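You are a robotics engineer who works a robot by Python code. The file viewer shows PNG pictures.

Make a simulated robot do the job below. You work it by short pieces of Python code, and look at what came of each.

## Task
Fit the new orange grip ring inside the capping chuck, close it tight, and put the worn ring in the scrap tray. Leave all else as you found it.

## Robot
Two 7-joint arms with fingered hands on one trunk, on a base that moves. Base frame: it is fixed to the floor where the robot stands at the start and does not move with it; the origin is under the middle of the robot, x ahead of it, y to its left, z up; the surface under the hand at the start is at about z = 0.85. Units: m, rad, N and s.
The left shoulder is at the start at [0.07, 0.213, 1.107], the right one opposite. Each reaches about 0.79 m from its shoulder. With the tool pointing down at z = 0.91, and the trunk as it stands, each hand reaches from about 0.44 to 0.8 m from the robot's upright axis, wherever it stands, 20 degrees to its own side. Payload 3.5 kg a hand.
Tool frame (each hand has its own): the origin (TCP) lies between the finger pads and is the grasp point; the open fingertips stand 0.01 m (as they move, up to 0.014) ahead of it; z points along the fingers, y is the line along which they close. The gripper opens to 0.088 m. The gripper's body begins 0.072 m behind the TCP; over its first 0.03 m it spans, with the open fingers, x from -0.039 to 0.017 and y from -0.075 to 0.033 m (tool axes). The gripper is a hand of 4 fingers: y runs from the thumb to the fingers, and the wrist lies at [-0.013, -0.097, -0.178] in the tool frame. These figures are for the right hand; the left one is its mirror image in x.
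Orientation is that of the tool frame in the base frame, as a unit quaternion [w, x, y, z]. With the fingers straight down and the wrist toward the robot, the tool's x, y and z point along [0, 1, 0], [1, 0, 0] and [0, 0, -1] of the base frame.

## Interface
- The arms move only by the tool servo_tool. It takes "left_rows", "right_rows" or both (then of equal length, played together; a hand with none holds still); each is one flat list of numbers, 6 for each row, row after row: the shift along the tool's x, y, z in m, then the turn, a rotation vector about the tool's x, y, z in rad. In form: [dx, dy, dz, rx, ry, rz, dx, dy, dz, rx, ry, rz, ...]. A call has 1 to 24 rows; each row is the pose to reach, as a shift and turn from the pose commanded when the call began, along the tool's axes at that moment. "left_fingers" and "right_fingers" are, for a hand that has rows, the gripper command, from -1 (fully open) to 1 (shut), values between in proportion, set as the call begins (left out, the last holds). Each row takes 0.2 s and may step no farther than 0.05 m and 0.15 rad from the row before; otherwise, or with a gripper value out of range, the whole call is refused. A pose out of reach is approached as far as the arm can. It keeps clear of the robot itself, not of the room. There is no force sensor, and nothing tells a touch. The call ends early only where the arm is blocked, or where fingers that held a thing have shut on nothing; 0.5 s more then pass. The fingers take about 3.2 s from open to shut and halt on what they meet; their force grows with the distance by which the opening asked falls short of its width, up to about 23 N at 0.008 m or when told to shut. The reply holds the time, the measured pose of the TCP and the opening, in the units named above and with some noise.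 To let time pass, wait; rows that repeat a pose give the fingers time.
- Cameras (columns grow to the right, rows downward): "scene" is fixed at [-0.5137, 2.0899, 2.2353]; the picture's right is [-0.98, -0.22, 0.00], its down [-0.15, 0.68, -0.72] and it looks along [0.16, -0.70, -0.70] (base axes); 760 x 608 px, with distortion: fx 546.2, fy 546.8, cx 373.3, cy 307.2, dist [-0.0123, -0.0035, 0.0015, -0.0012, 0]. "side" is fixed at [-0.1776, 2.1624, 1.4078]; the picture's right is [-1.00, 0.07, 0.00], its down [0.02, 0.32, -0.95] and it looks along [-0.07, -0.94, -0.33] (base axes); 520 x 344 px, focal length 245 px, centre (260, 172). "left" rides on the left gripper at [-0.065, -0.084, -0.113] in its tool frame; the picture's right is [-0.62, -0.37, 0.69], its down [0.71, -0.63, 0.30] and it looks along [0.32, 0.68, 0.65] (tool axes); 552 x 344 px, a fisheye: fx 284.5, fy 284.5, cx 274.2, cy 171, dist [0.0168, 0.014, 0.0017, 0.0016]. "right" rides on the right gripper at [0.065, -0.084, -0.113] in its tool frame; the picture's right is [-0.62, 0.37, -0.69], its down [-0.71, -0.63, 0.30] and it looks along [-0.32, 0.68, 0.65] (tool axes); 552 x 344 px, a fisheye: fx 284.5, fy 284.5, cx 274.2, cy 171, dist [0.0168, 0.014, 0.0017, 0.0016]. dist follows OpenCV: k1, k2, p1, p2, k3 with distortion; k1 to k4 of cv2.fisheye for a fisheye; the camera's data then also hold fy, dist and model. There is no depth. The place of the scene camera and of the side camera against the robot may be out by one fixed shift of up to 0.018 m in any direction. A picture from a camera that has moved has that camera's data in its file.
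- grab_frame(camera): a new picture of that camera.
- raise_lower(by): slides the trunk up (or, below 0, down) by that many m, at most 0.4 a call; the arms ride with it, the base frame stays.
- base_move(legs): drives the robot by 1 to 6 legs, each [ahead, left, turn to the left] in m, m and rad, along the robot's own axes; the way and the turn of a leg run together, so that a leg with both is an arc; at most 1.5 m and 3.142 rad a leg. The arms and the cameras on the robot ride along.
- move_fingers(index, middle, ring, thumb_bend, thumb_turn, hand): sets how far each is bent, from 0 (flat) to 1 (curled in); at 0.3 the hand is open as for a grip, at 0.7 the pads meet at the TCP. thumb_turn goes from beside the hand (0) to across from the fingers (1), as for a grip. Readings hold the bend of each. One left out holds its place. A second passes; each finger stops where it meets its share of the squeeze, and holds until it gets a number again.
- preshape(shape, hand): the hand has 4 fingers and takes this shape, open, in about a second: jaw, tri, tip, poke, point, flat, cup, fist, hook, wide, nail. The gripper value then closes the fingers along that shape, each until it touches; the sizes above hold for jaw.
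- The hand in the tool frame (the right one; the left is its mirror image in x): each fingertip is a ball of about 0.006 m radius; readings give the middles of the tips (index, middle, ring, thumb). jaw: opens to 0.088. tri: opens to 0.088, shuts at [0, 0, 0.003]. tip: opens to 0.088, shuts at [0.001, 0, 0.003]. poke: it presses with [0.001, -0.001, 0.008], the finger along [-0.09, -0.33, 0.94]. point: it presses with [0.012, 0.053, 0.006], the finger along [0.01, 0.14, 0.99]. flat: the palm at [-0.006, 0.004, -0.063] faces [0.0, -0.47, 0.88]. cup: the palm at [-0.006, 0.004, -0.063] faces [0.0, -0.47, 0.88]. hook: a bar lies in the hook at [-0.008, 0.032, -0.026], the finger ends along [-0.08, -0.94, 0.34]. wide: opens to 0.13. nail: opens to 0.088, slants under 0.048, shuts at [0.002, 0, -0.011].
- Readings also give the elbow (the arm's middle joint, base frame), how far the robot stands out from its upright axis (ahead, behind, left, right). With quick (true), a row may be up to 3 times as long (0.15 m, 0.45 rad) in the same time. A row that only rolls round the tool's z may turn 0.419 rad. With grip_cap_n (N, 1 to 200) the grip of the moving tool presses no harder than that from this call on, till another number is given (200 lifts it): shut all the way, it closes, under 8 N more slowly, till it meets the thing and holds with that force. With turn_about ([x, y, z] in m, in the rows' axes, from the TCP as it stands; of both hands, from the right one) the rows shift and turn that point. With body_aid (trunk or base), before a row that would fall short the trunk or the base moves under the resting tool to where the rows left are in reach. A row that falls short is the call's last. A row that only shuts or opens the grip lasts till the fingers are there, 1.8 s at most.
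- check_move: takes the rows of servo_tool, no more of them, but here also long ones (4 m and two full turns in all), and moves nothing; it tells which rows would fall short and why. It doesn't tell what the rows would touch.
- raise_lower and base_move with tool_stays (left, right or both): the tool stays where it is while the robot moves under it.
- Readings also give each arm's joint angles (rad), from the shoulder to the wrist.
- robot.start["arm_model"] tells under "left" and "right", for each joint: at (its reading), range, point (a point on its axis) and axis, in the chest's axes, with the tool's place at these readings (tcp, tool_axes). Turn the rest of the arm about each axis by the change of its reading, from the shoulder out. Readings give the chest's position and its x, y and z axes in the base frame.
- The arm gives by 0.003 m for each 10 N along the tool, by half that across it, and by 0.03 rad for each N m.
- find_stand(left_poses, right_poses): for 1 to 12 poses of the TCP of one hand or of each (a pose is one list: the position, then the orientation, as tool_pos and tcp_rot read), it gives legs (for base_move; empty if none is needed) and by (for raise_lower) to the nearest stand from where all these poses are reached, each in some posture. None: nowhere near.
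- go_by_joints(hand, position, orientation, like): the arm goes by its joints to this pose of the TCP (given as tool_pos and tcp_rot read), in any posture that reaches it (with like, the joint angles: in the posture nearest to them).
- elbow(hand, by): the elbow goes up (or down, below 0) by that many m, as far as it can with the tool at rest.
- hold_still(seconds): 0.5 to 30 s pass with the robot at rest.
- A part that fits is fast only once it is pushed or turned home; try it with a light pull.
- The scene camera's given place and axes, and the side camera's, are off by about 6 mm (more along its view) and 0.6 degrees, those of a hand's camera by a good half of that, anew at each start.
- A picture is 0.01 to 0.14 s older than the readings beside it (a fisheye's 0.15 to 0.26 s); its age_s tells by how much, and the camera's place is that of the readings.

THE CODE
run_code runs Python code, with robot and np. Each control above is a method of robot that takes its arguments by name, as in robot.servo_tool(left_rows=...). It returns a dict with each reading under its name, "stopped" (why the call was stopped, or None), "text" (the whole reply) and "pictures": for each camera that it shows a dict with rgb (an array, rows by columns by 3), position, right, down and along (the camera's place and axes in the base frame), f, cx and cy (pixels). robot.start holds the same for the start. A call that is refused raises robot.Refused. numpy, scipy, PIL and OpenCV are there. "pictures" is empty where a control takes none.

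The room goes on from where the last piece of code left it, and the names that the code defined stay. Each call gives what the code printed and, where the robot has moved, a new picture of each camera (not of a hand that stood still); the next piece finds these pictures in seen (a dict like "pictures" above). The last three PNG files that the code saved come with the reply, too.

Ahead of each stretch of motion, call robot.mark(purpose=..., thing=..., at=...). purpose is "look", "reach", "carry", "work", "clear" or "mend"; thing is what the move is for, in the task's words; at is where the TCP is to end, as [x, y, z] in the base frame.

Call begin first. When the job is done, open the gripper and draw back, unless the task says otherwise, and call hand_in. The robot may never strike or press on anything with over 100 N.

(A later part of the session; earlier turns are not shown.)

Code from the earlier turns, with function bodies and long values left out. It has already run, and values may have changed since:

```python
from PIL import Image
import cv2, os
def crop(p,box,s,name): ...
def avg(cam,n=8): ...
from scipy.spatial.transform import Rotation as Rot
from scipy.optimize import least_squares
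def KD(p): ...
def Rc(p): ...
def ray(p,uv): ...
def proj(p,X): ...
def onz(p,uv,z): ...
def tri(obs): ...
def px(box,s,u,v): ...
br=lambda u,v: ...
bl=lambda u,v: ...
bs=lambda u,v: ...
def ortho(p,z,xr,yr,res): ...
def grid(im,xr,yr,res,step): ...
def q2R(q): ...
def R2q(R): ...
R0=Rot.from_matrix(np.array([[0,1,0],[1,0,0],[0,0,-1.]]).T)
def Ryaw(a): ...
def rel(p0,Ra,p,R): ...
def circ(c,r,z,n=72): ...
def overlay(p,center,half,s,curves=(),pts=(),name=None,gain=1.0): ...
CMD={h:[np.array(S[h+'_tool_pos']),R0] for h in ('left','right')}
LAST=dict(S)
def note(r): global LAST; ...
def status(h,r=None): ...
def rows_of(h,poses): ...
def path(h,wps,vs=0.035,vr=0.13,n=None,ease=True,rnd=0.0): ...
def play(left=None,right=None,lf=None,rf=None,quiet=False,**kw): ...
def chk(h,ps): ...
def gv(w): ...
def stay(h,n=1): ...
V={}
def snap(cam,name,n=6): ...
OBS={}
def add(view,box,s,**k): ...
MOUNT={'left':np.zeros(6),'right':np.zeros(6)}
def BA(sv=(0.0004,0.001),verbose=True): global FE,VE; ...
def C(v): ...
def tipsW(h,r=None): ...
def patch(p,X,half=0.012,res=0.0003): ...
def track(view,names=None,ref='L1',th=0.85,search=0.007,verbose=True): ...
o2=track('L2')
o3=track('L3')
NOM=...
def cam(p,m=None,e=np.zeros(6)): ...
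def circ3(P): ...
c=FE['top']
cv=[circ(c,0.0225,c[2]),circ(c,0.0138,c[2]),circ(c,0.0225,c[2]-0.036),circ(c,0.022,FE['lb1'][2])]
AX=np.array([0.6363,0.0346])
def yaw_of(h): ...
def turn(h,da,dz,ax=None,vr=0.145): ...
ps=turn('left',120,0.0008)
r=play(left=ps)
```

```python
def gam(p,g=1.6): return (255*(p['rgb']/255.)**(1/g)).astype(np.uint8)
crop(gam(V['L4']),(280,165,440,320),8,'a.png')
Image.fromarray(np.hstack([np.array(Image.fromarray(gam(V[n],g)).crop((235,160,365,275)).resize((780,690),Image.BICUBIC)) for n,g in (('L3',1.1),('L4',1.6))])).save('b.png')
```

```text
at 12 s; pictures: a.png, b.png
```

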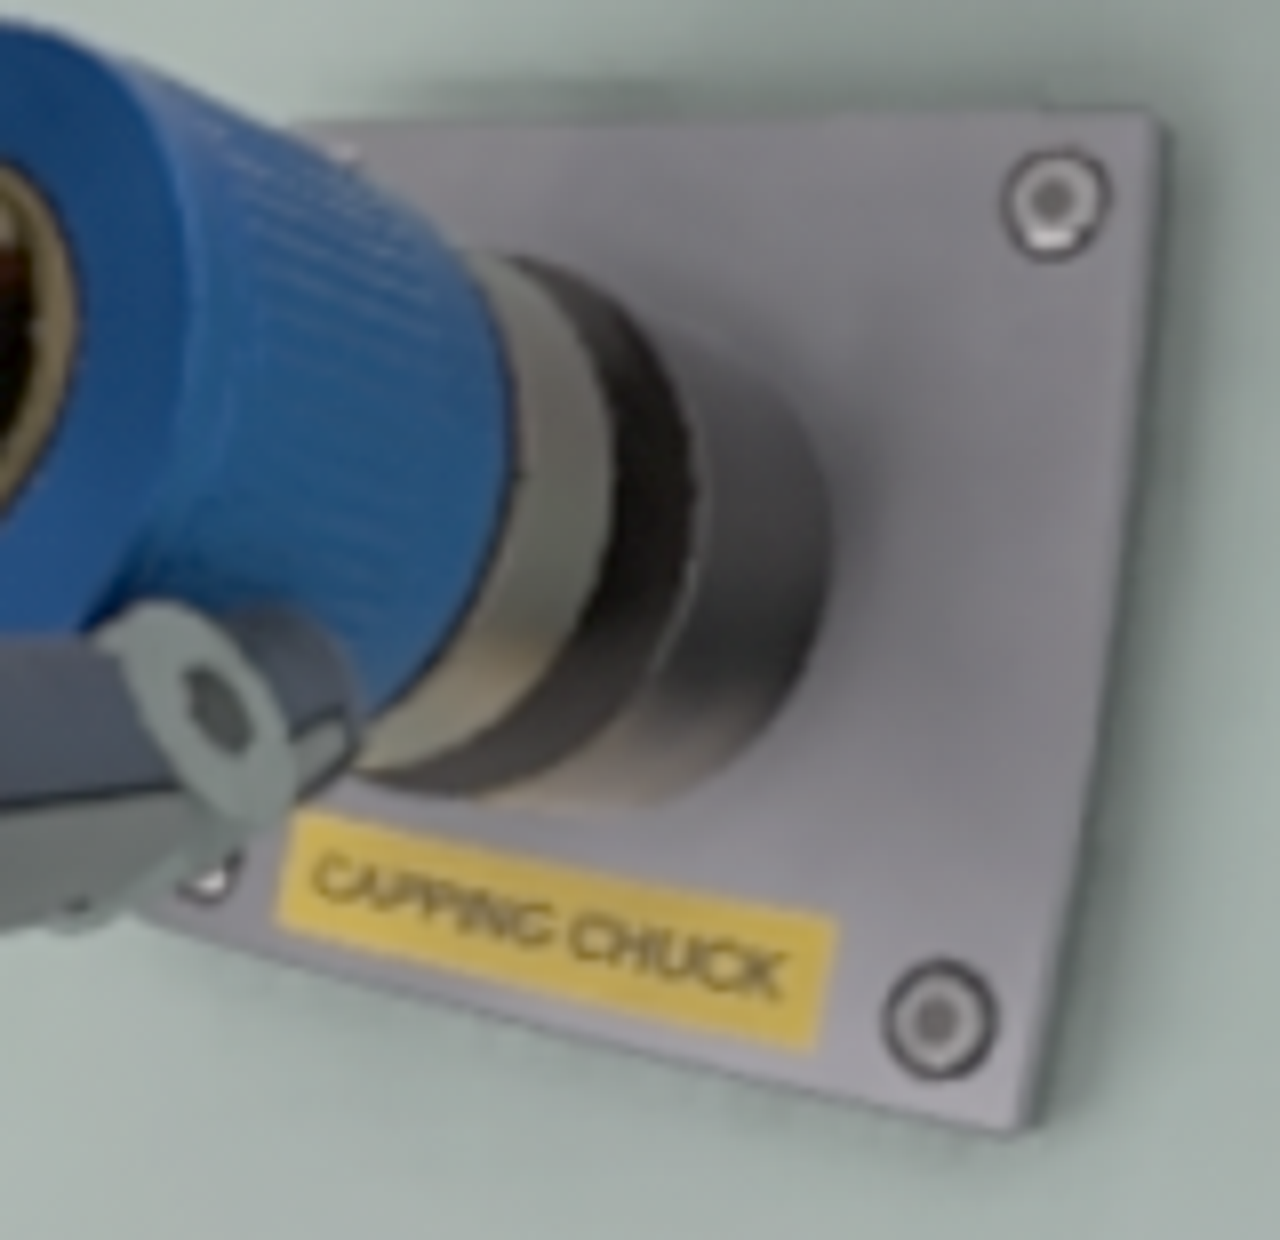

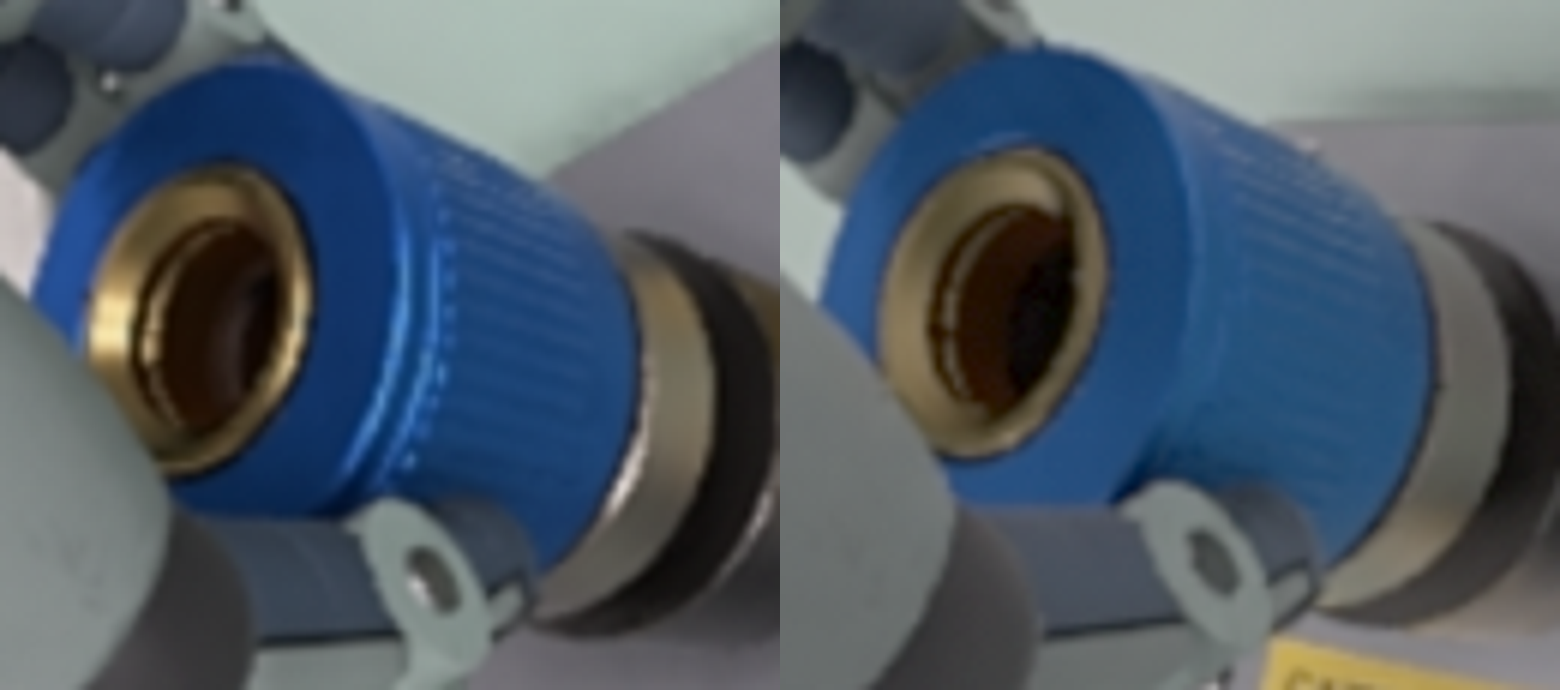

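```python
add('L4',(280,165),8,sBR=(1053,200),sFR=(938,1020),lb1=(839,918),lb2=(815,1053),lb3=(272,918))
BA(sv=(0.0003,0.001))
print(np.mean([FE[n] for n in ('sFL','sFR','sBL','sBR')],axis=0))
def pnp(view,obs=None,sv=(0.0004,0.001)):
    if obs is None:
        ya=np.degrees((V[view]['tR']*R0.inv()).as_rotvec()[2])
        ref='R1' if V[view]['hand']=='right' else ('L4' if ya>-20 else 'L3')
        obs=track(view,ref=ref,verbose=False)
    ns=list(obs)
    if not ns: print('no features',view); return
    f=lambda e:np.r_[((proj(cam(V[view],None,e),np.array([FE[n] for n in ns]))-np.array([obs[n] for n in ns]))/0.25).ravel(),e[:3]/sv[0],e[3:]/sv[1]]
    s=least_squares(f,np.zeros(6),x_scale=1e-3,loss='soft_l1',f_scale=2); VE[view]=s.x
    print('pnp',view,len(ns),np.round(s.x*1e3,1),round(2*s.cost,1)); return obs
def blue(rgb): rgb=rgb.astype(np.float32); return (rgb[...,2]-rgb[...,0])
def edges(p,F,c,r,z,sign,w=4,n=60,minstep=15):
    X=circ(c,r,z,n); uv=proj(p,X); nr=proj(p,circ(c,r*1.01,z,n))-uv; t=np.gradient(uv,axis=0); N=np.c_[t[:,1],-t[:,0]]; N/=np.linalg.norm(N,axis=1)[:,None]; N*=np.sign((N*nr).sum(1))[:,None]
    s=np.arange(-w,w+.01,0.2); out=[]
    for k in range(n-1):
        q=(uv[k]+s[:,None]*N[k]).astype(np.float32); v=cv2.remap(F,q[:,0][None],q[:,1][None],cv2.INTER_CUBIC)[0]*sign
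        g=np.convolve(np.gradient(v),np.ones(5)/5,'same'); j=g.argmax()
        if j<5 or j>len(s)-6 or v[min(j+8,len(s)-1)]-v[max(j-8,0)]<minstep: continue
        gg=np.maximum(g[j-5:j+6],0)**2; out.append((k*2*np.pi/(n-1),*(uv[k]+N[k]*(gg@s[j-5:j+6])/gg.sum())))
    return np.array(out).reshape(-1,3)
def nutz(view,z0,rr=0.0142):
    p=C(view); F=blue(p['rgb']); az=np.arctan2(*(p['position'][:2]-AX)[::-1]); out=[]
    for r_,dz,sg,side in ((rr,0,1,0),(0.0232,-0.0005,-1,np.pi),(0.0225,-0.036,-1,0)):
        E=edges(p,F,AX,r_,z0+dz,sg); E=E[np.cos(E[:,0]-az-side)>0.7]
        if len(E)<3: out.append(np.nan); continue
        s=least_squares(lambda z:np.linalg.norm(onz(p,E[:,1:],z[0]+dz)[:,:2]-AX,axis=1)-r_,[z0],loss='soft_l1',f_scale=0.0002); out.append(s.x[0])
    return np.round(out,4)
AX=(FE['top'][:2]+np.mean([FE[n] for n in ('sFL','sFR','sBL','sBR')],axis=0)[:2])/2; ZT=FE['top'][2]; print(AX)
for v in ('L1','L2','L3','L4'): print(v,nutz(v,ZT))
```

```text
chi2 49.27931599304953 72
{'left': array([ 0.0015, -0.0002, -0.0002, -0.0016, -0.0034, -0.0008]), 'right': array([-0.005 , -0.0002,  0.0003, -0.0018, -0.0035,  0.0021])}
lb1 [0.6011 0.0139 0.8567] [0.2 0.3 2. ]
lb2 [0.5894 0.0176 0.8566] [0.3 0.3 2. ]
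lb3 [0.6081 0.0756 0.8567] [0.3 0.3 2. ]
lb4 [0.6197 0.072  0.8566] [0.3 0.3 2. ]
ring [ 0.6471 -0.2009  0.8638] [1.  1.2 2.5]
sBL [0.6854 0.0615 0.8569] [0.4 0.3 2. ]
sBR [ 0.6603 -0.0156  0.8569] [0.4 0.3 2. ]
sFL [0.6163 0.0843 0.8569] [0.3 0.3 2. ]
sFR [0.5911 0.0055 0.8569] [0.3 0.3 2. ]
top [0.6376 0.0345 0.9503] [0.4 0.4 2. ]
L1 [ 0.4 -0.1  0.  -0.1 -0.6 -0.4]
R1 [-0.  -0.1 -0.  -0.1 -0.1 -0.1]
L0 [ 0.1 -0.1  0.1 -0.6 -0.3  0.8]
L2 [-0.1 -0.2 -0.  -0.2  0.2  0.4]
L3 [-0.3  0.4 -0.1  0.3  0.2  0.2]
L4 [-0.1  0.1 -0.   0.1  0.2 -1. ]
[0.6383 0.0339 0.8569]
[0.638  0.0342]
L1 [0.9505 0.9509 0.9493]
L2 [0.9506 0.951  0.9495]
L3 [0.9506 0.9509 0.9497]
L4 [0.9503 0.9509 0.9493]
at 12 s; pictures: none, as the robot has not moved
```

```python
for v in ('R2','R3','R4'): pnp(v)
for v in ('R1','R2','R3','R4'): print(v,nutz(v,ZT))
def unwrap(view,r,z0,z1,span=75,res=0.0001,c=None,g=1.5):
    p=C(view); c=AX if c is None else c; az=np.arctan2(*(p['position'][:2]-c)[::-1])
    a=az+np.arange(-np.radians(span),np.radians(span),res/r); z=np.arange(z1,z0,-res); A,Z=np.meshgrid(a,z)
    uv=proj(p,np.c_[c[0]+r*np.cos(A.ravel()),c[1]+r*np.sin(A.ravel()),Z.ravel()]).astype(np.float32).reshape(A.shape+(2,))
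    im=cv2.remap(gam(p,g),uv[...,0],uv[...,1],cv2.INTER_CUBIC)
    for zz in np.arange(np.ceil(z0/0.005)*0.005,z1,0.005):
        y=int(round((z1-zz)/res)); m=im.shape[1]//2; cv2.line(im,(m-8,y),(m+8,y),(255,255,0),1); cv2.putText(im,'%.3f'%zz,(m+10,y+4),0,0.4,(255,255,0))
    return im
Image.fromarray(np.hstack([unwrap(v,0.0225,0.885,0.955) for v in ('L3','L4')])).save('a.png')
Image.fromarray(np.hstack([unwrap(v,0.0225,0.885,0.955) for v in ('R3','R4')])).save('b.png')
```

```text
pnp R2 6 [-0.3  0.1 -0.1  0.   0.4  0.6] 6.1
pnp R3 6 [-0.2  0.2 -0.1  0.   0.4  0.7] 6.1
pnp R4 6 [ 0.2 -0.9 -0.  -1.  -0.2 -0.8] 11.3
R1 [0.9502 0.9499 0.9498]
R2 [0.95   0.9498 0.9496]
R3 [0.95   0.9498 0.9497]
R4 [0.9489 0.9504 0.9499]
at 12 s; pictures: a.png, b.png
```

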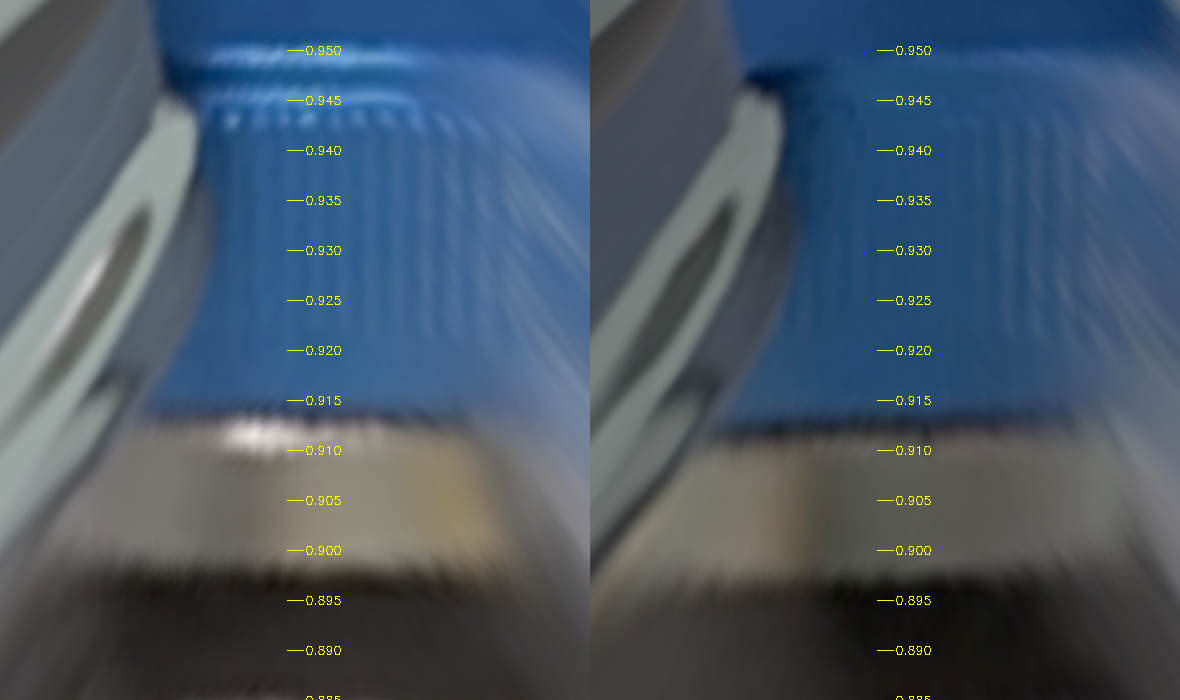

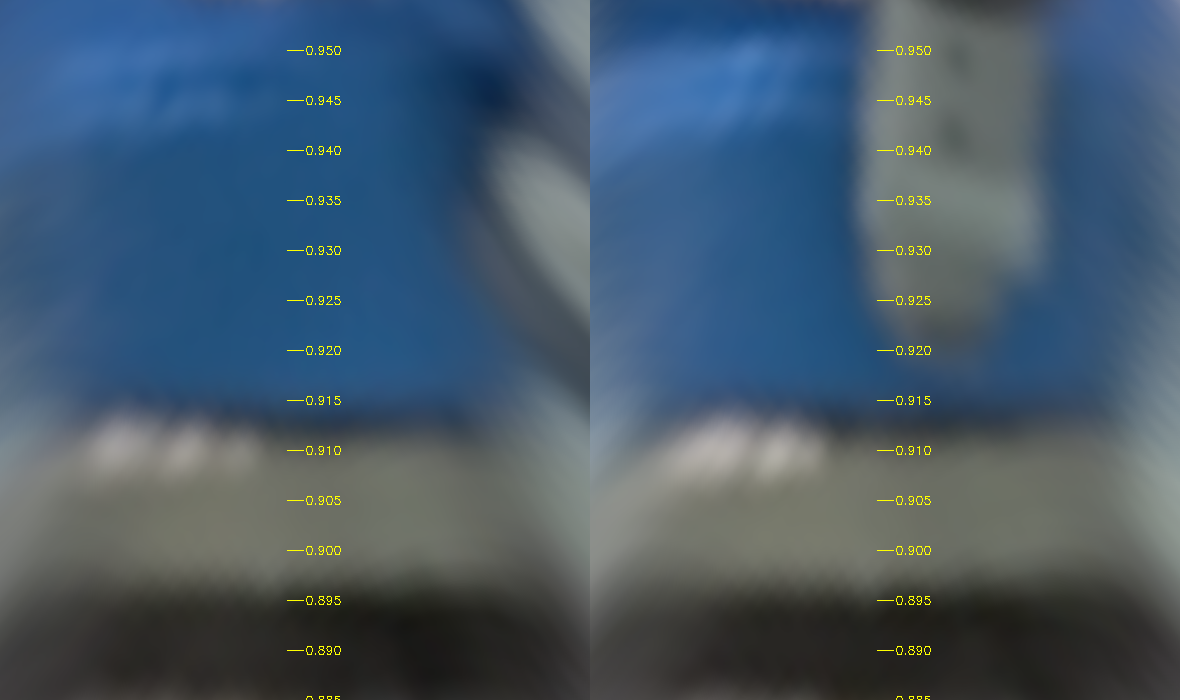

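```python
tg=CMD['left'][0]+[0,0,0.003]
robot.mark(purpose='work',thing='blue nut of the capping chuck',at=tg.tolist())
r=play(left=path('left',[(tg,CMD['left'][1])],n=2))
snap('left','L5');snap('right','R5')
for v in ('L5','R5'): pnp(v); print(v,nutz(v,ZT+0.001))
Image.fromarray(np.hstack([unwrap(v,0.0225,0.885,0.96) for v in ('L5','R5')])).save('a.png')
```

```text
left t 12.6 stop None pos [0.6332 0.0317 0.9382] err mm [-0.  -0.8 -2.6] rot err deg [ 0.   0.  -0.1] open 0.0365 tips [[-0.007, 0.0294, 0.0028], [0.0079, 0.0289, 0.0034], [0.0209, -0.0042, -0.0552], [-0.001, -0.0224, 0.0023]]
pnp L5 5 [ 0.4 -0.5 -0.1 -0.4 -0.5  1.7] 28.3
L5 [0.9503 0.9509 0.949 ]
pnp R5 6 [ 0.  -0.7 -0.1 -0.9  0.1 -0.5] 9.3
R5 [0.9268 0.95   0.95  ]
at 13 s; pictures: scene, side, a.png
```

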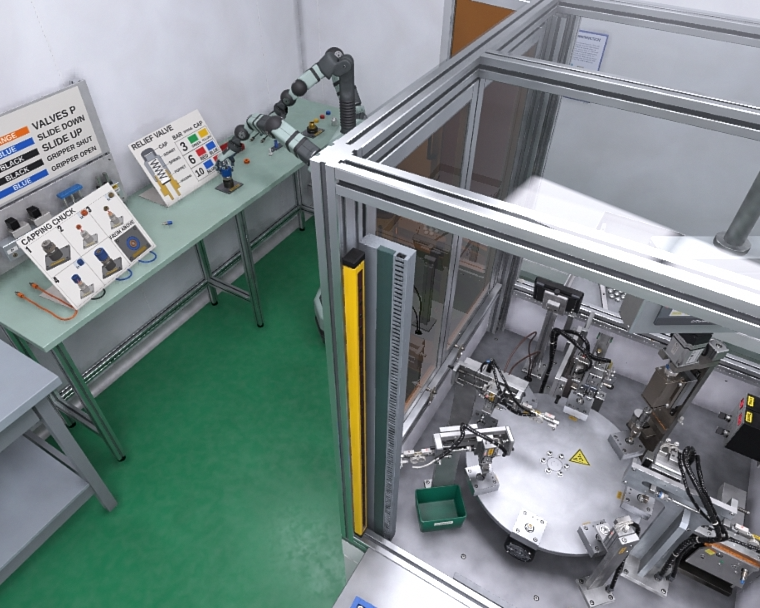

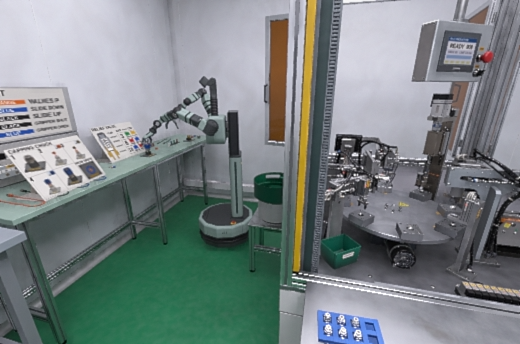

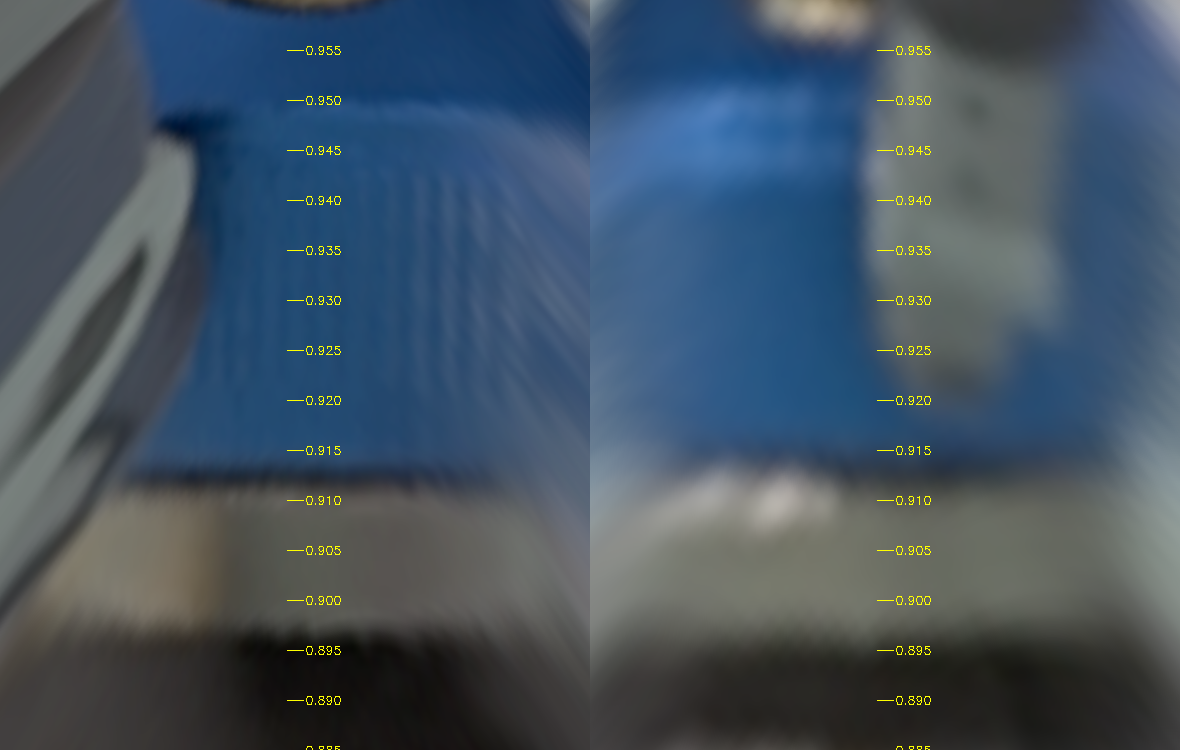

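```python
AX=np.array([0.6378,0.0341]); ZG=0.936
def swing(h,a1,z,w=0.062,vr=0.28):
    robot.mark(purpose='reach',thing='blue nut of the capping chuck',at=[*AX,z])
    return play(**{h:stay(h)+path(h,[([*AX,z],Ryaw(a1))],vr=vr),h[0]+'f':gv(w)})
def stroke(h,da,dz,**kw):
    ps=turn(h,da,dz)
    robot.mark(purpose='work',thing='blue nut of the capping chuck',at=ps[-1][0].tolist())
    return play(**{h:ps},**kw)
swing('left',-90,ZG)
play(left=stay('left'),lf=1); print(circ3(tipsW('left')[[0,1,3]]))
snap('left','L6');snap('right','R6')
for v in ('L6','R6'): pnp(v); print(v,nutz(v,ZT+0.001))
r=stroke('left',120,0.0025); print(circ3(tipsW('left')[[0,1,3]]))
snap('left','L7');snap('right','R7')
for v in ('L7','R7'): pnp(v); print(v,nutz(v,ZT+0.001))
Image.fromarray(np.hstack([unwrap(v,0.0225,0.885,0.96) for v in ('L6','L7')])).save('a.png')
```

```text
left t 16.2 stop None pos [0.6389 0.0346 0.937 ] err mm [1.1 0.5 1. ] rot err deg [ 0.23 -0.23 -0.23] open 0.0614 tips [[-0.0071, 0.0366, 0.0027], [0.0068, 0.0365, 0.0033], [0.0213, -0.0062, -0.0476], [0.0007, -0.0384, 0.0017]]
left t 18.7 stop None pos [0.6389 0.035  0.9366] err mm [1.1 0.9 0.6] rot err deg [ 0.23  0.   -0.  ] open 0.0353 tips [[-0.0072, 0.0246, 0.0032], [0.0087, 0.0232, 0.003], [0.021, -0.0046, -0.0545], [-0.0007, -0.0255, 0.0024]]
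(array([0.6375, 0.0351]), np.float64(0.025392506626233855))
pnp L6 7 [-0.5 -0.7  0.1 -0.2  0.1 -0.1] 6.3
L6 [0.9509 0.9515 0.95  ]
pnp R6 7 [ 0.1 -0.3  0.1 -0.5 -0.4 -0. ] 10.5
R6 [0.9503 0.9503 0.9502]
left t 22.2 stop None pos [0.6374 0.0354 0.9365] err mm [-0.4  1.3 -2. ] rot err deg [ 0.27  0.24 -0.  ] open 0.0342 tips [[-0.0068, 0.0248, 0.0031], [0.0071, 0.0249, 0.0034], [0.022, -0.0036, -0.0551], [-0.0007, -0.0255, 0.0024]]
(array([0.6373, 0.0358]), np.float64(0.025664758839305975))
pnp L7 5 [-1.  -1.1  0.1 -0.4  0.1  0.9] 19.5
L7 [0.9501 0.9509 0.9493]
pnp R7 6 [-0.  -0.2 -0.  -0.3  0.1 -0.1] 5.8
R7 [0.9487 0.9509 0.9504]
at 22 s; pictures: scene, left, side, a.png
```

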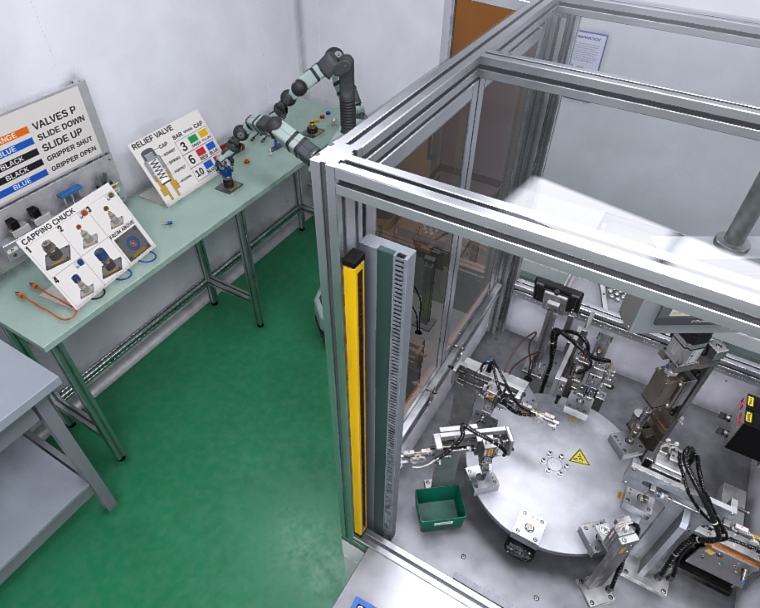

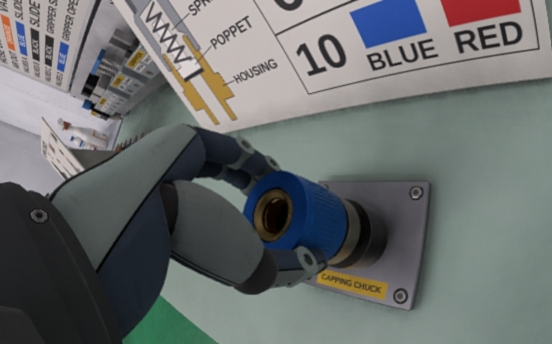

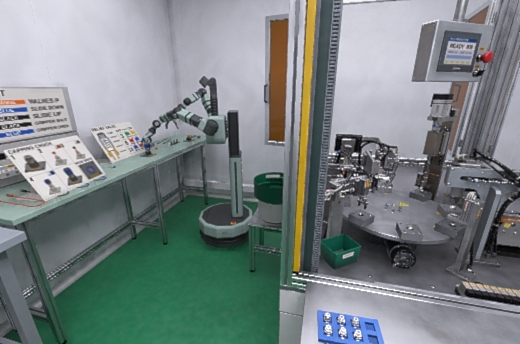

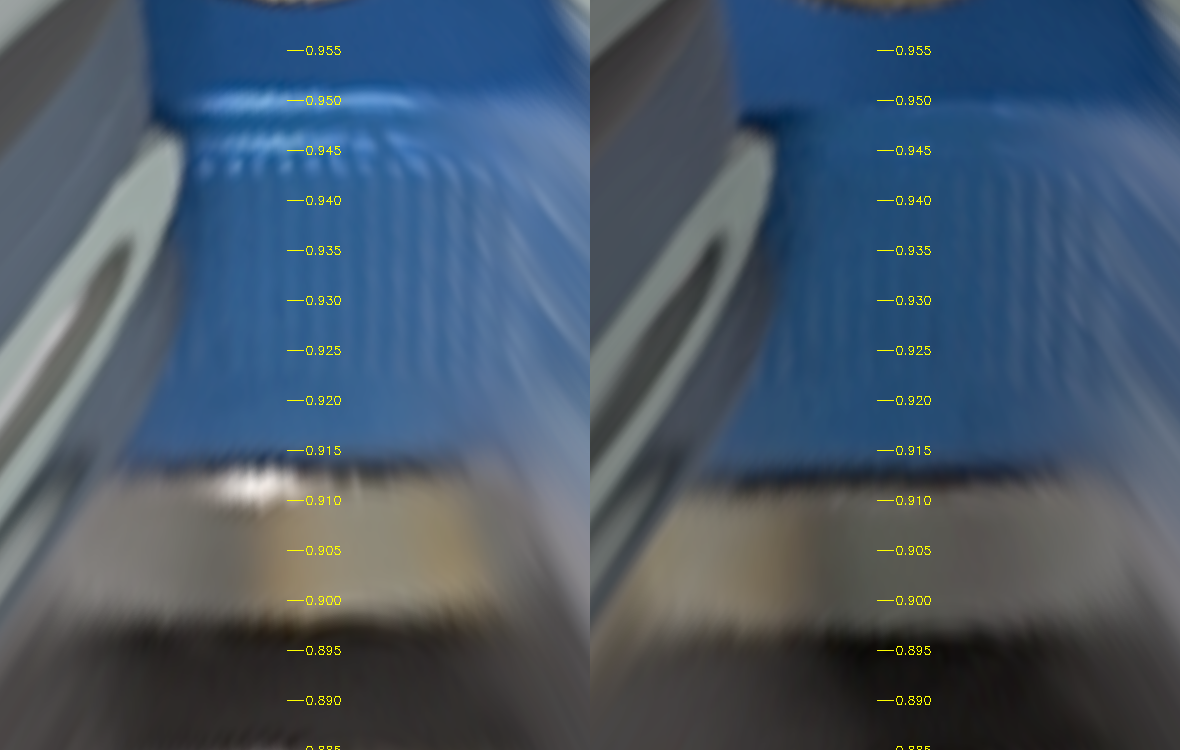

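```python
AX=np.array([0.6375,0.0346])
k=8
def cyc(da=120,dz=0.003,a0=-90):
    global k
    swing('left',a0,ZG)
    r0=play(left=stay('left'),lf=1); print(circ3(tipsW('left')[[0,1,3]]))
    snap('left','L%d'%k);snap('right','R%d'%k)
    for v in ('L%d'%k,'R%d'%k): pnp(v); print(v,nutz(v,ZT+0.001))
    k+=1
    r=stroke('left',da,dz); print(circ3(tipsW('left')[[0,1,3]]))
    snap('left','L%d'%k);snap('right','R%d'%k)
    for v in ('L%d'%k,'R%d'%k): pnp(v); print(v,nutz(v,ZT+0.001))
    k+=1
    Image.fromarray(np.hstack([unwrap(v,0.0225,0.885,0.96) for v in ('L%d'%(k-2),'L%d'%(k-1))])).save('a.png')
    return r['left_tool_pos'][2]-r0['left_tool_pos'][2]
print(cyc())
```

```text
left t 25.7 stop None pos [0.6363 0.0341 0.9378] err mm [-1.2 -0.5  1.8] rot err deg [ 0.11 -0.   -0.34] open 0.0617 tips [[-0.007, 0.0367, 0.0028], [0.0059, 0.0366, 0.003], [0.0208, -0.0051, -0.0467], [-0.0004, -0.0384, 0.002]]
left t 27.4 stop None pos [0.6368 0.0345 0.9375] err mm [-0.7 -0.1  1.5] rot err deg [ 0.11 -0.    0.  ] open 0.0359 tips [[-0.0063, 0.0251, 0.0035], [0.0077, 0.0254, 0.0033], [0.021, -0.006, -0.05], [-0.0007, -0.0264, 0.0037]]
(array([0.638 , 0.0346]), np.float64(0.026337962640393665))
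pnp L8 7 [ 0.4 -0.3 -0.5 -0.1 -0.2  0.2] 6.5
L8 [0.952  0.9527 0.9517]
pnp R8 7 [-0.1 -1.4 -0.2 -1.7  0.4 -0.5] 20.1
R8 [0.9509 0.9512 0.951 ]
left t 31.0 stop None pos [0.6376 0.0333 0.9373] err mm [ 0.1 -1.3 -1.7] rot err deg [ 0.27  0.24 -0.1 ] open 0.0338 tips [[-0.0076, 0.0259, 0.0027], [0.0081, 0.025, 0.0029], [0.0216, -0.0042, -0.055], [-0.0007, -0.0267, 0.0025]]
(array([0.6382, 0.0323]), np.float64(0.026690422408927647))
pnp L9 5 [-0.9  0.9  0.2  0.3  0.7 -2.7] 50.4
L9 [0.9509 0.9517 0.9501]
pnp R9 6 [-0.1 -0.2 -0.1 -0.4  0.3  0. ] 8.6
R9 [0.9495 0.9514 0.9509]
-0.00019999999999997797
at 31 s; pictures: scene, side, a.png
```

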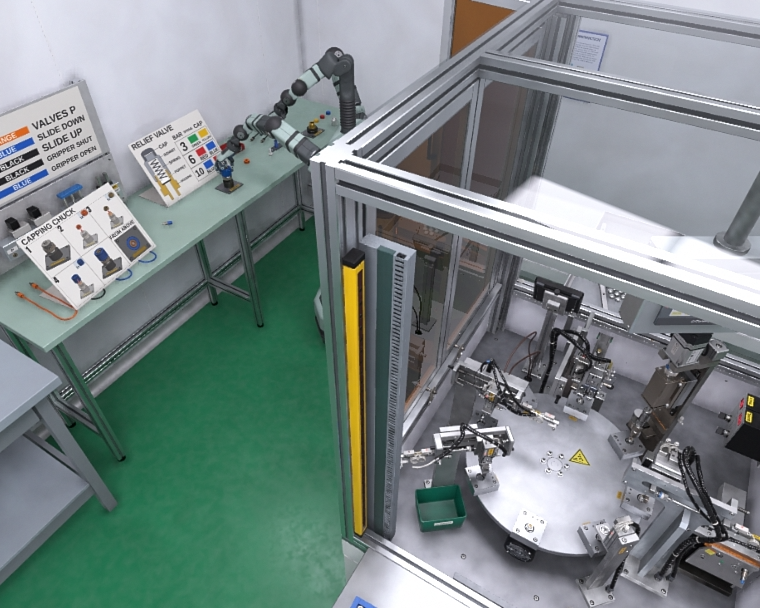

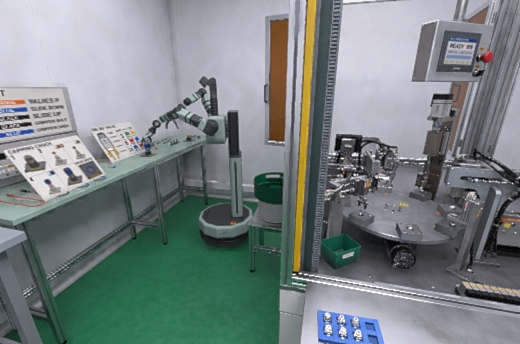

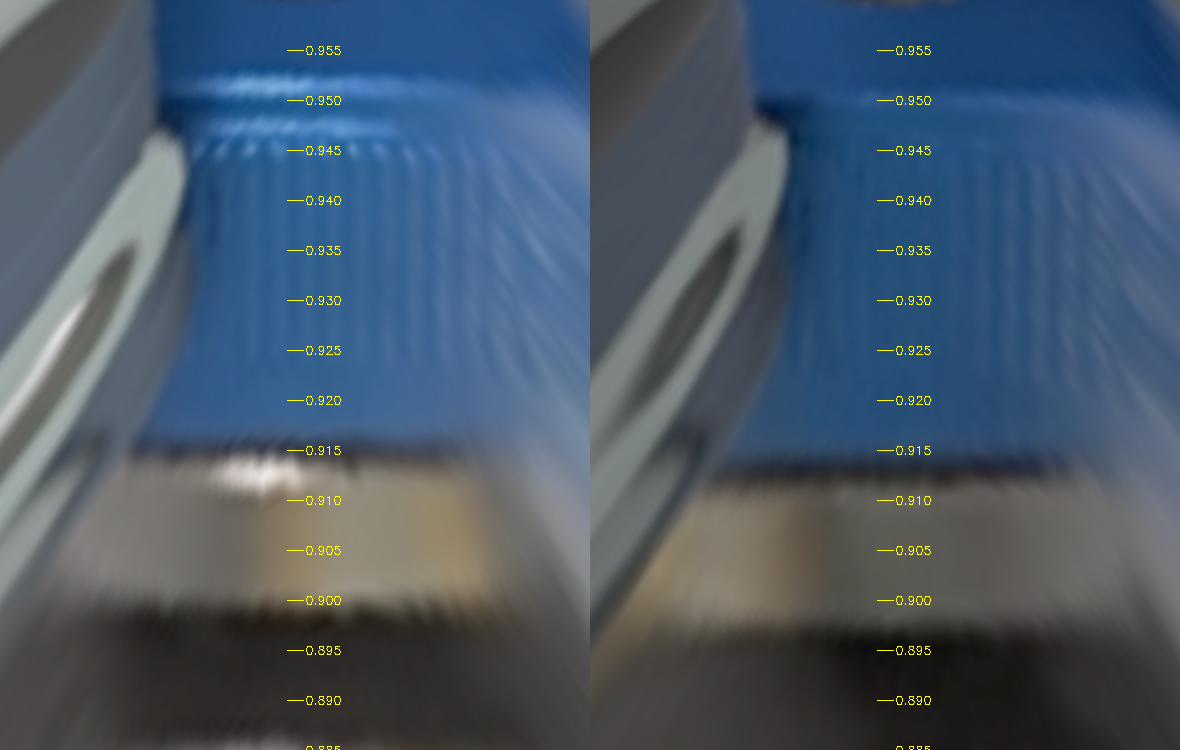

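```python
def prof(view,z0=0.875,z1=0.96,span=12,r=0.0225,off=0):
    p=C(view); c=AX; az=np.arctan2(*(p['position'][:2]-c)[::-1])+np.radians(off)
    a=az+np.radians(np.linspace(-span,span,41)); z=np.arange(z0,z1,0.00005); A,Z=np.meshgrid(a,z)
    uv=proj(p,np.c_[c[0]+r*np.cos(A.ravel()),c[1]+r*np.sin(A.ravel()),Z.ravel()]).astype(np.float32).reshape(A.shape+(2,))
    return z,cv2.remap(p['rgb'].astype(np.float32),uv[...,0],uv[...,1],cv2.INTER_CUBIC).mean(1)
from scipy.ndimage import gaussian_filter1d as gf
def edge1(z,v,a,b,sg):
    g=gf(v,5,order=1)*sg; m=(z>a)&(z<b); j=np.argmax(np.where(m,g,-1e9)); w=np.maximum(g[j-25:j+26]-0.4*g[j],0); return w@z[j-25:j+26]/w.sum()
def gap(v):
    z,P=prof(v); Y=P@[.3,.59,.11]
    e=[edge1(z,Y,0.893,0.903,1),edge1(z,Y,0.909,0.916,-1),edge1(z,P[:,2]-P[:,0],0.910,0.935,1)]
    n=nutz(v,e[2]+0.0365)
    print(v,'band low %.4f; band top +%.2f; blue starts +%.2f; tops'%(e[0],(e[1]-e[0])*1e3,(e[2]-e[0])*1e3),np.round((n-e[0])*1e3,2))
for g in (['L2','L3','L6','L8'],['L4','L5','L7','L9'],['R1','R2','R3','R4','R5','R6','R7','R8','R9']):
    for v in g: gap(v)
    print()
Image.fromarray(np.vstack([np.hstack([overlay(C(v),[*AX,0.945],40,6,gain=g)[0] for v in vs]) for vs,g in ((['L3','L6','L8'],1.3),(['L4','L7','L9'],1.8))])).save('a.png')
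Image.fromarray(np.vstack([np.hstack([overlay(C(v),[*AX,0.885],48,5,gain=g)[0] for v in vs]) for vs,g in ((['L3','L6','L8'],1.6),(['L4','L7','L9'],2.0))])).save('b.png')
```

```text
L2 band low 0.8993; band top +13.97; blue starts +15.37; tops [51.94 52.14 51.14]
L3 band low 0.8994; band top +14.10; blue starts +15.45; tops [51.82 51.92 51.22]
L6 band low 0.8994; band top +14.16; blue starts +15.64; tops [52.19 52.49 51.49]
L8 band low 0.8995; band top +14.24; blue starts +16.41; tops [52.45 53.25 52.25]

L4 band low 0.8971; band top +13.96; blue starts +16.13; tops [53.  53.7 51.8]
L5 band low 0.8967; band top +14.11; blue starts +16.21; tops [53.41 54.11 52.01]
L7 band low 0.8966; band top +13.87; blue starts +16.34; tops [53.12 54.02 52.12]
L9 band low 0.8975; band top +13.97; blue starts +17.03; tops [53.43 54.33 52.73]

R1 band low 0.8970; band top +14.49; blue starts +16.92; tops [53.3 53.4 53.2]
R2 band low 0.8969; band top +14.35; blue starts +16.97; tops [53.1 53.2 53.2]
R3 band low 0.8968; band top +14.47; blue starts +17.13; tops [53.28 53.18 53.18]
R4 band low 0.8968; band top +14.22; blue starts +17.53; tops [52.44 53.54 53.34]
R5 band low 0.8967; band top +14.59; blue starts +17.86; tops [52.73 53.43 53.63]
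R6 band low 0.8968; band top +14.69; blue starts +17.30; tops [53.33 53.63 53.53]
R7 band low 0.8966; band top +14.44; blue starts +17.74; tops [52.69 54.19 53.89]
R8 band low 0.8969; band top +14.63; blue starts +17.72; tops [53.94 54.34 54.14]
R9 band low 0.8965; band top +14.17; blue starts +18.31; tops [52.99 54.69 54.39]
at 31 s; pictures: a.png, b.png
```

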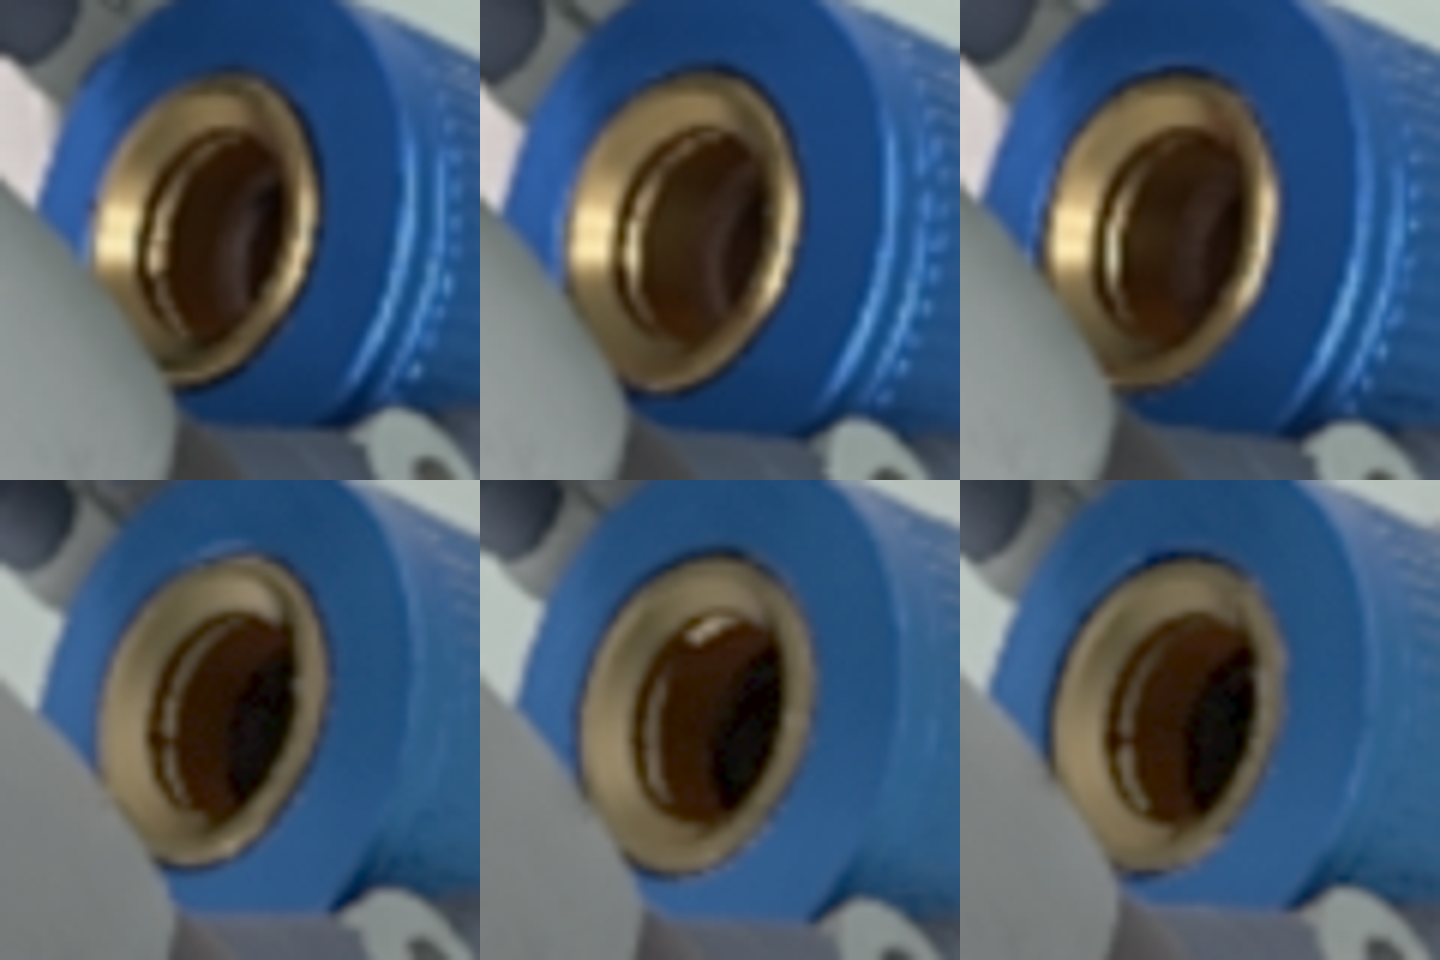

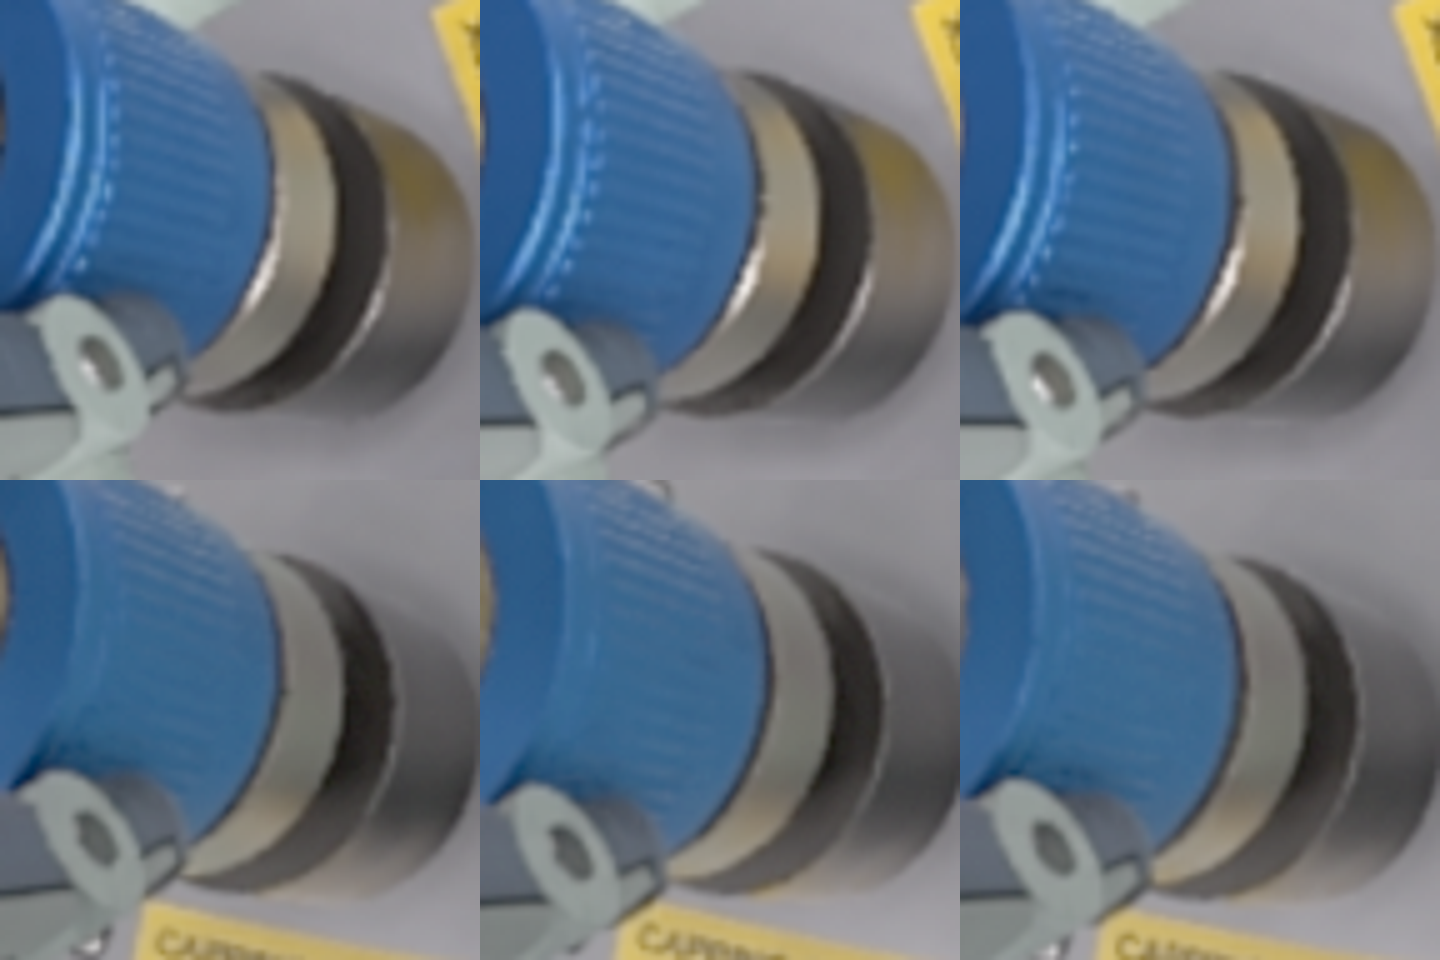

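```python
AX=np.array([0.6379,0.0340])
NST=3
for i in range(2):
    d=cyc(); NST+=1; print('rise',d); gap('L%d'%(k-1)); gap('R%d'%(k-1))
    if LAST['left_tool_pos'][2]-CMD['left'][0][2]>-0.0008 or LAST['stopped']: break
```

```text
left t 34.5 stop None pos [0.6359 0.0338 0.9377] err mm [-2.  -0.2  1.7] rot err deg [ 0.    0.11 -0.11] open 0.063 tips [[-0.008, 0.0372, 0.0038], [0.0071, 0.0369, 0.004], [0.021, -0.0058, -0.0461], [-0.0003, -0.0382, 0.0027]]
left t 36.4 stop None pos [0.6375 0.0325 0.9358] err mm [-0.4 -1.5 -0.2] rot err deg [0.11 0.11 0.  ] open 0.0348 tips [[-0.0071, 0.0237, 0.003], [0.0069, 0.0239, 0.003], [0.0208, -0.0066, -0.0492], [-0.0006, -0.0266, 0.0032]]
(array([0.6377, 0.0334]), np.float64(0.025694542173186057))
pnp L10 7 [0.1 0.7 0.2 0.1 0.1 0.4] 6.7
L10 [0.9511 0.9521 0.9507]
pnp R10 6 [ 0.4 -1.3  0.  -1.2 -0.5 -1.1] 16.3
R10 [0.9515 0.9517 0.9516]
left t 40.0 stop None pos [0.6378 0.0339 0.937 ] err mm [-0.1 -0.1 -2. ] rot err deg [ 0.02  0.26 -0.  ] open 0.0329 tips [[-0.0085, 0.025, 0.0037], [0.0069, 0.0239, 0.003], [0.0204, -0.0038, -0.0548], [-0.0014, -0.0268, 0.0028]]
(array([0.6386, 0.0314]), np.float64(0.026249084838784256))
pnp L11 5 [ 0.1  0.7  0.3  0.2 -0.  -0.2] 6.7
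L11 [0.9523 0.9527 0.9515]
pnp R11 7 [-0.1 -0.6 -0.2 -1.3  0.2 -0.1] 17.7
R11 [0.951  0.9527 0.9515]
rise 0.0012000000000000899
L11 band low 0.8981; band top +14.08; blue starts +17.55; tops [54.17 54.57 53.27]
R11 band low 0.8966; band top +14.46; blue starts +19.22; tops [54.28 55.98 55.08]
left t 43.5 stop None pos [0.6373 0.0329 0.9372] err mm [-0.6 -1.1  1.2] rot err deg [ 0.   -0.11 -0.46] open 0.0607 tips [[-0.0071, 0.0367, 0.003], [0.007, 0.0369, 0.0032], [0.0211, -0.0058, -0.0461], [0.0004, -0.0379, 0.0013]]
left t 45.2 stop None pos [0.6373 0.0338 0.9361] err mm [-0.6 -0.2  0.1] rot err deg [ 0.    0.   -0.11] open 0.0359 tips [[-0.0064, 0.0254, 0.0026], [0.0069, 0.0245, 0.0025], [0.0214, -0.0063, -0.0501], [0.0, -0.0257, 0.0021]]
(array([0.6359, 0.0337]), np.float64(0.025811080598793935))
pnp L12 7 [ 0.3  0.3  0.  -0.  -0.   0.6] 4.9
L12 [0.9519 0.9527 0.9513]
pnp R12 7 [ 0.6 -1.2  0.3 -0.8 -0.9 -1.2] 25.4
R12 [0.9517 0.9515 0.9518]
left t 48.8 stop None pos [0.637  0.0325 0.9368] err mm [-0.9 -1.5 -2.2] rot err deg [ 0.27  0.24 -0.26] open 0.0349 tips [[-0.0071, 0.0256, 0.0027], [0.0085, 0.0243, 0.0029], [0.021, -0.0041, -0.055], [0.0, -0.0257, 0.0021]]
(array([0.6379, 0.0315]), np.float64(0.025988386439510434))
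pnp L13 5 [-0.2  1.5  0.2  0.3  0.5 -2.9] 65.9
L13 [0.9523 0.9529 0.9521]
pnp R13 7 [ 0.4 -1.   0.2 -0.9 -1.  -0.6] 28.8
R13 [0.9524 0.9527 0.9521]
rise 0.0006999999999999229
L13 band low 0.8984; band top +13.80; blue starts +17.77; tops [53.81 54.51 53.71]
R13 band low 0.8967; band top +14.19; blue starts +19.16; tops [55.49 55.79 55.39]
at 49 s; pictures: scene, side, a.png
```

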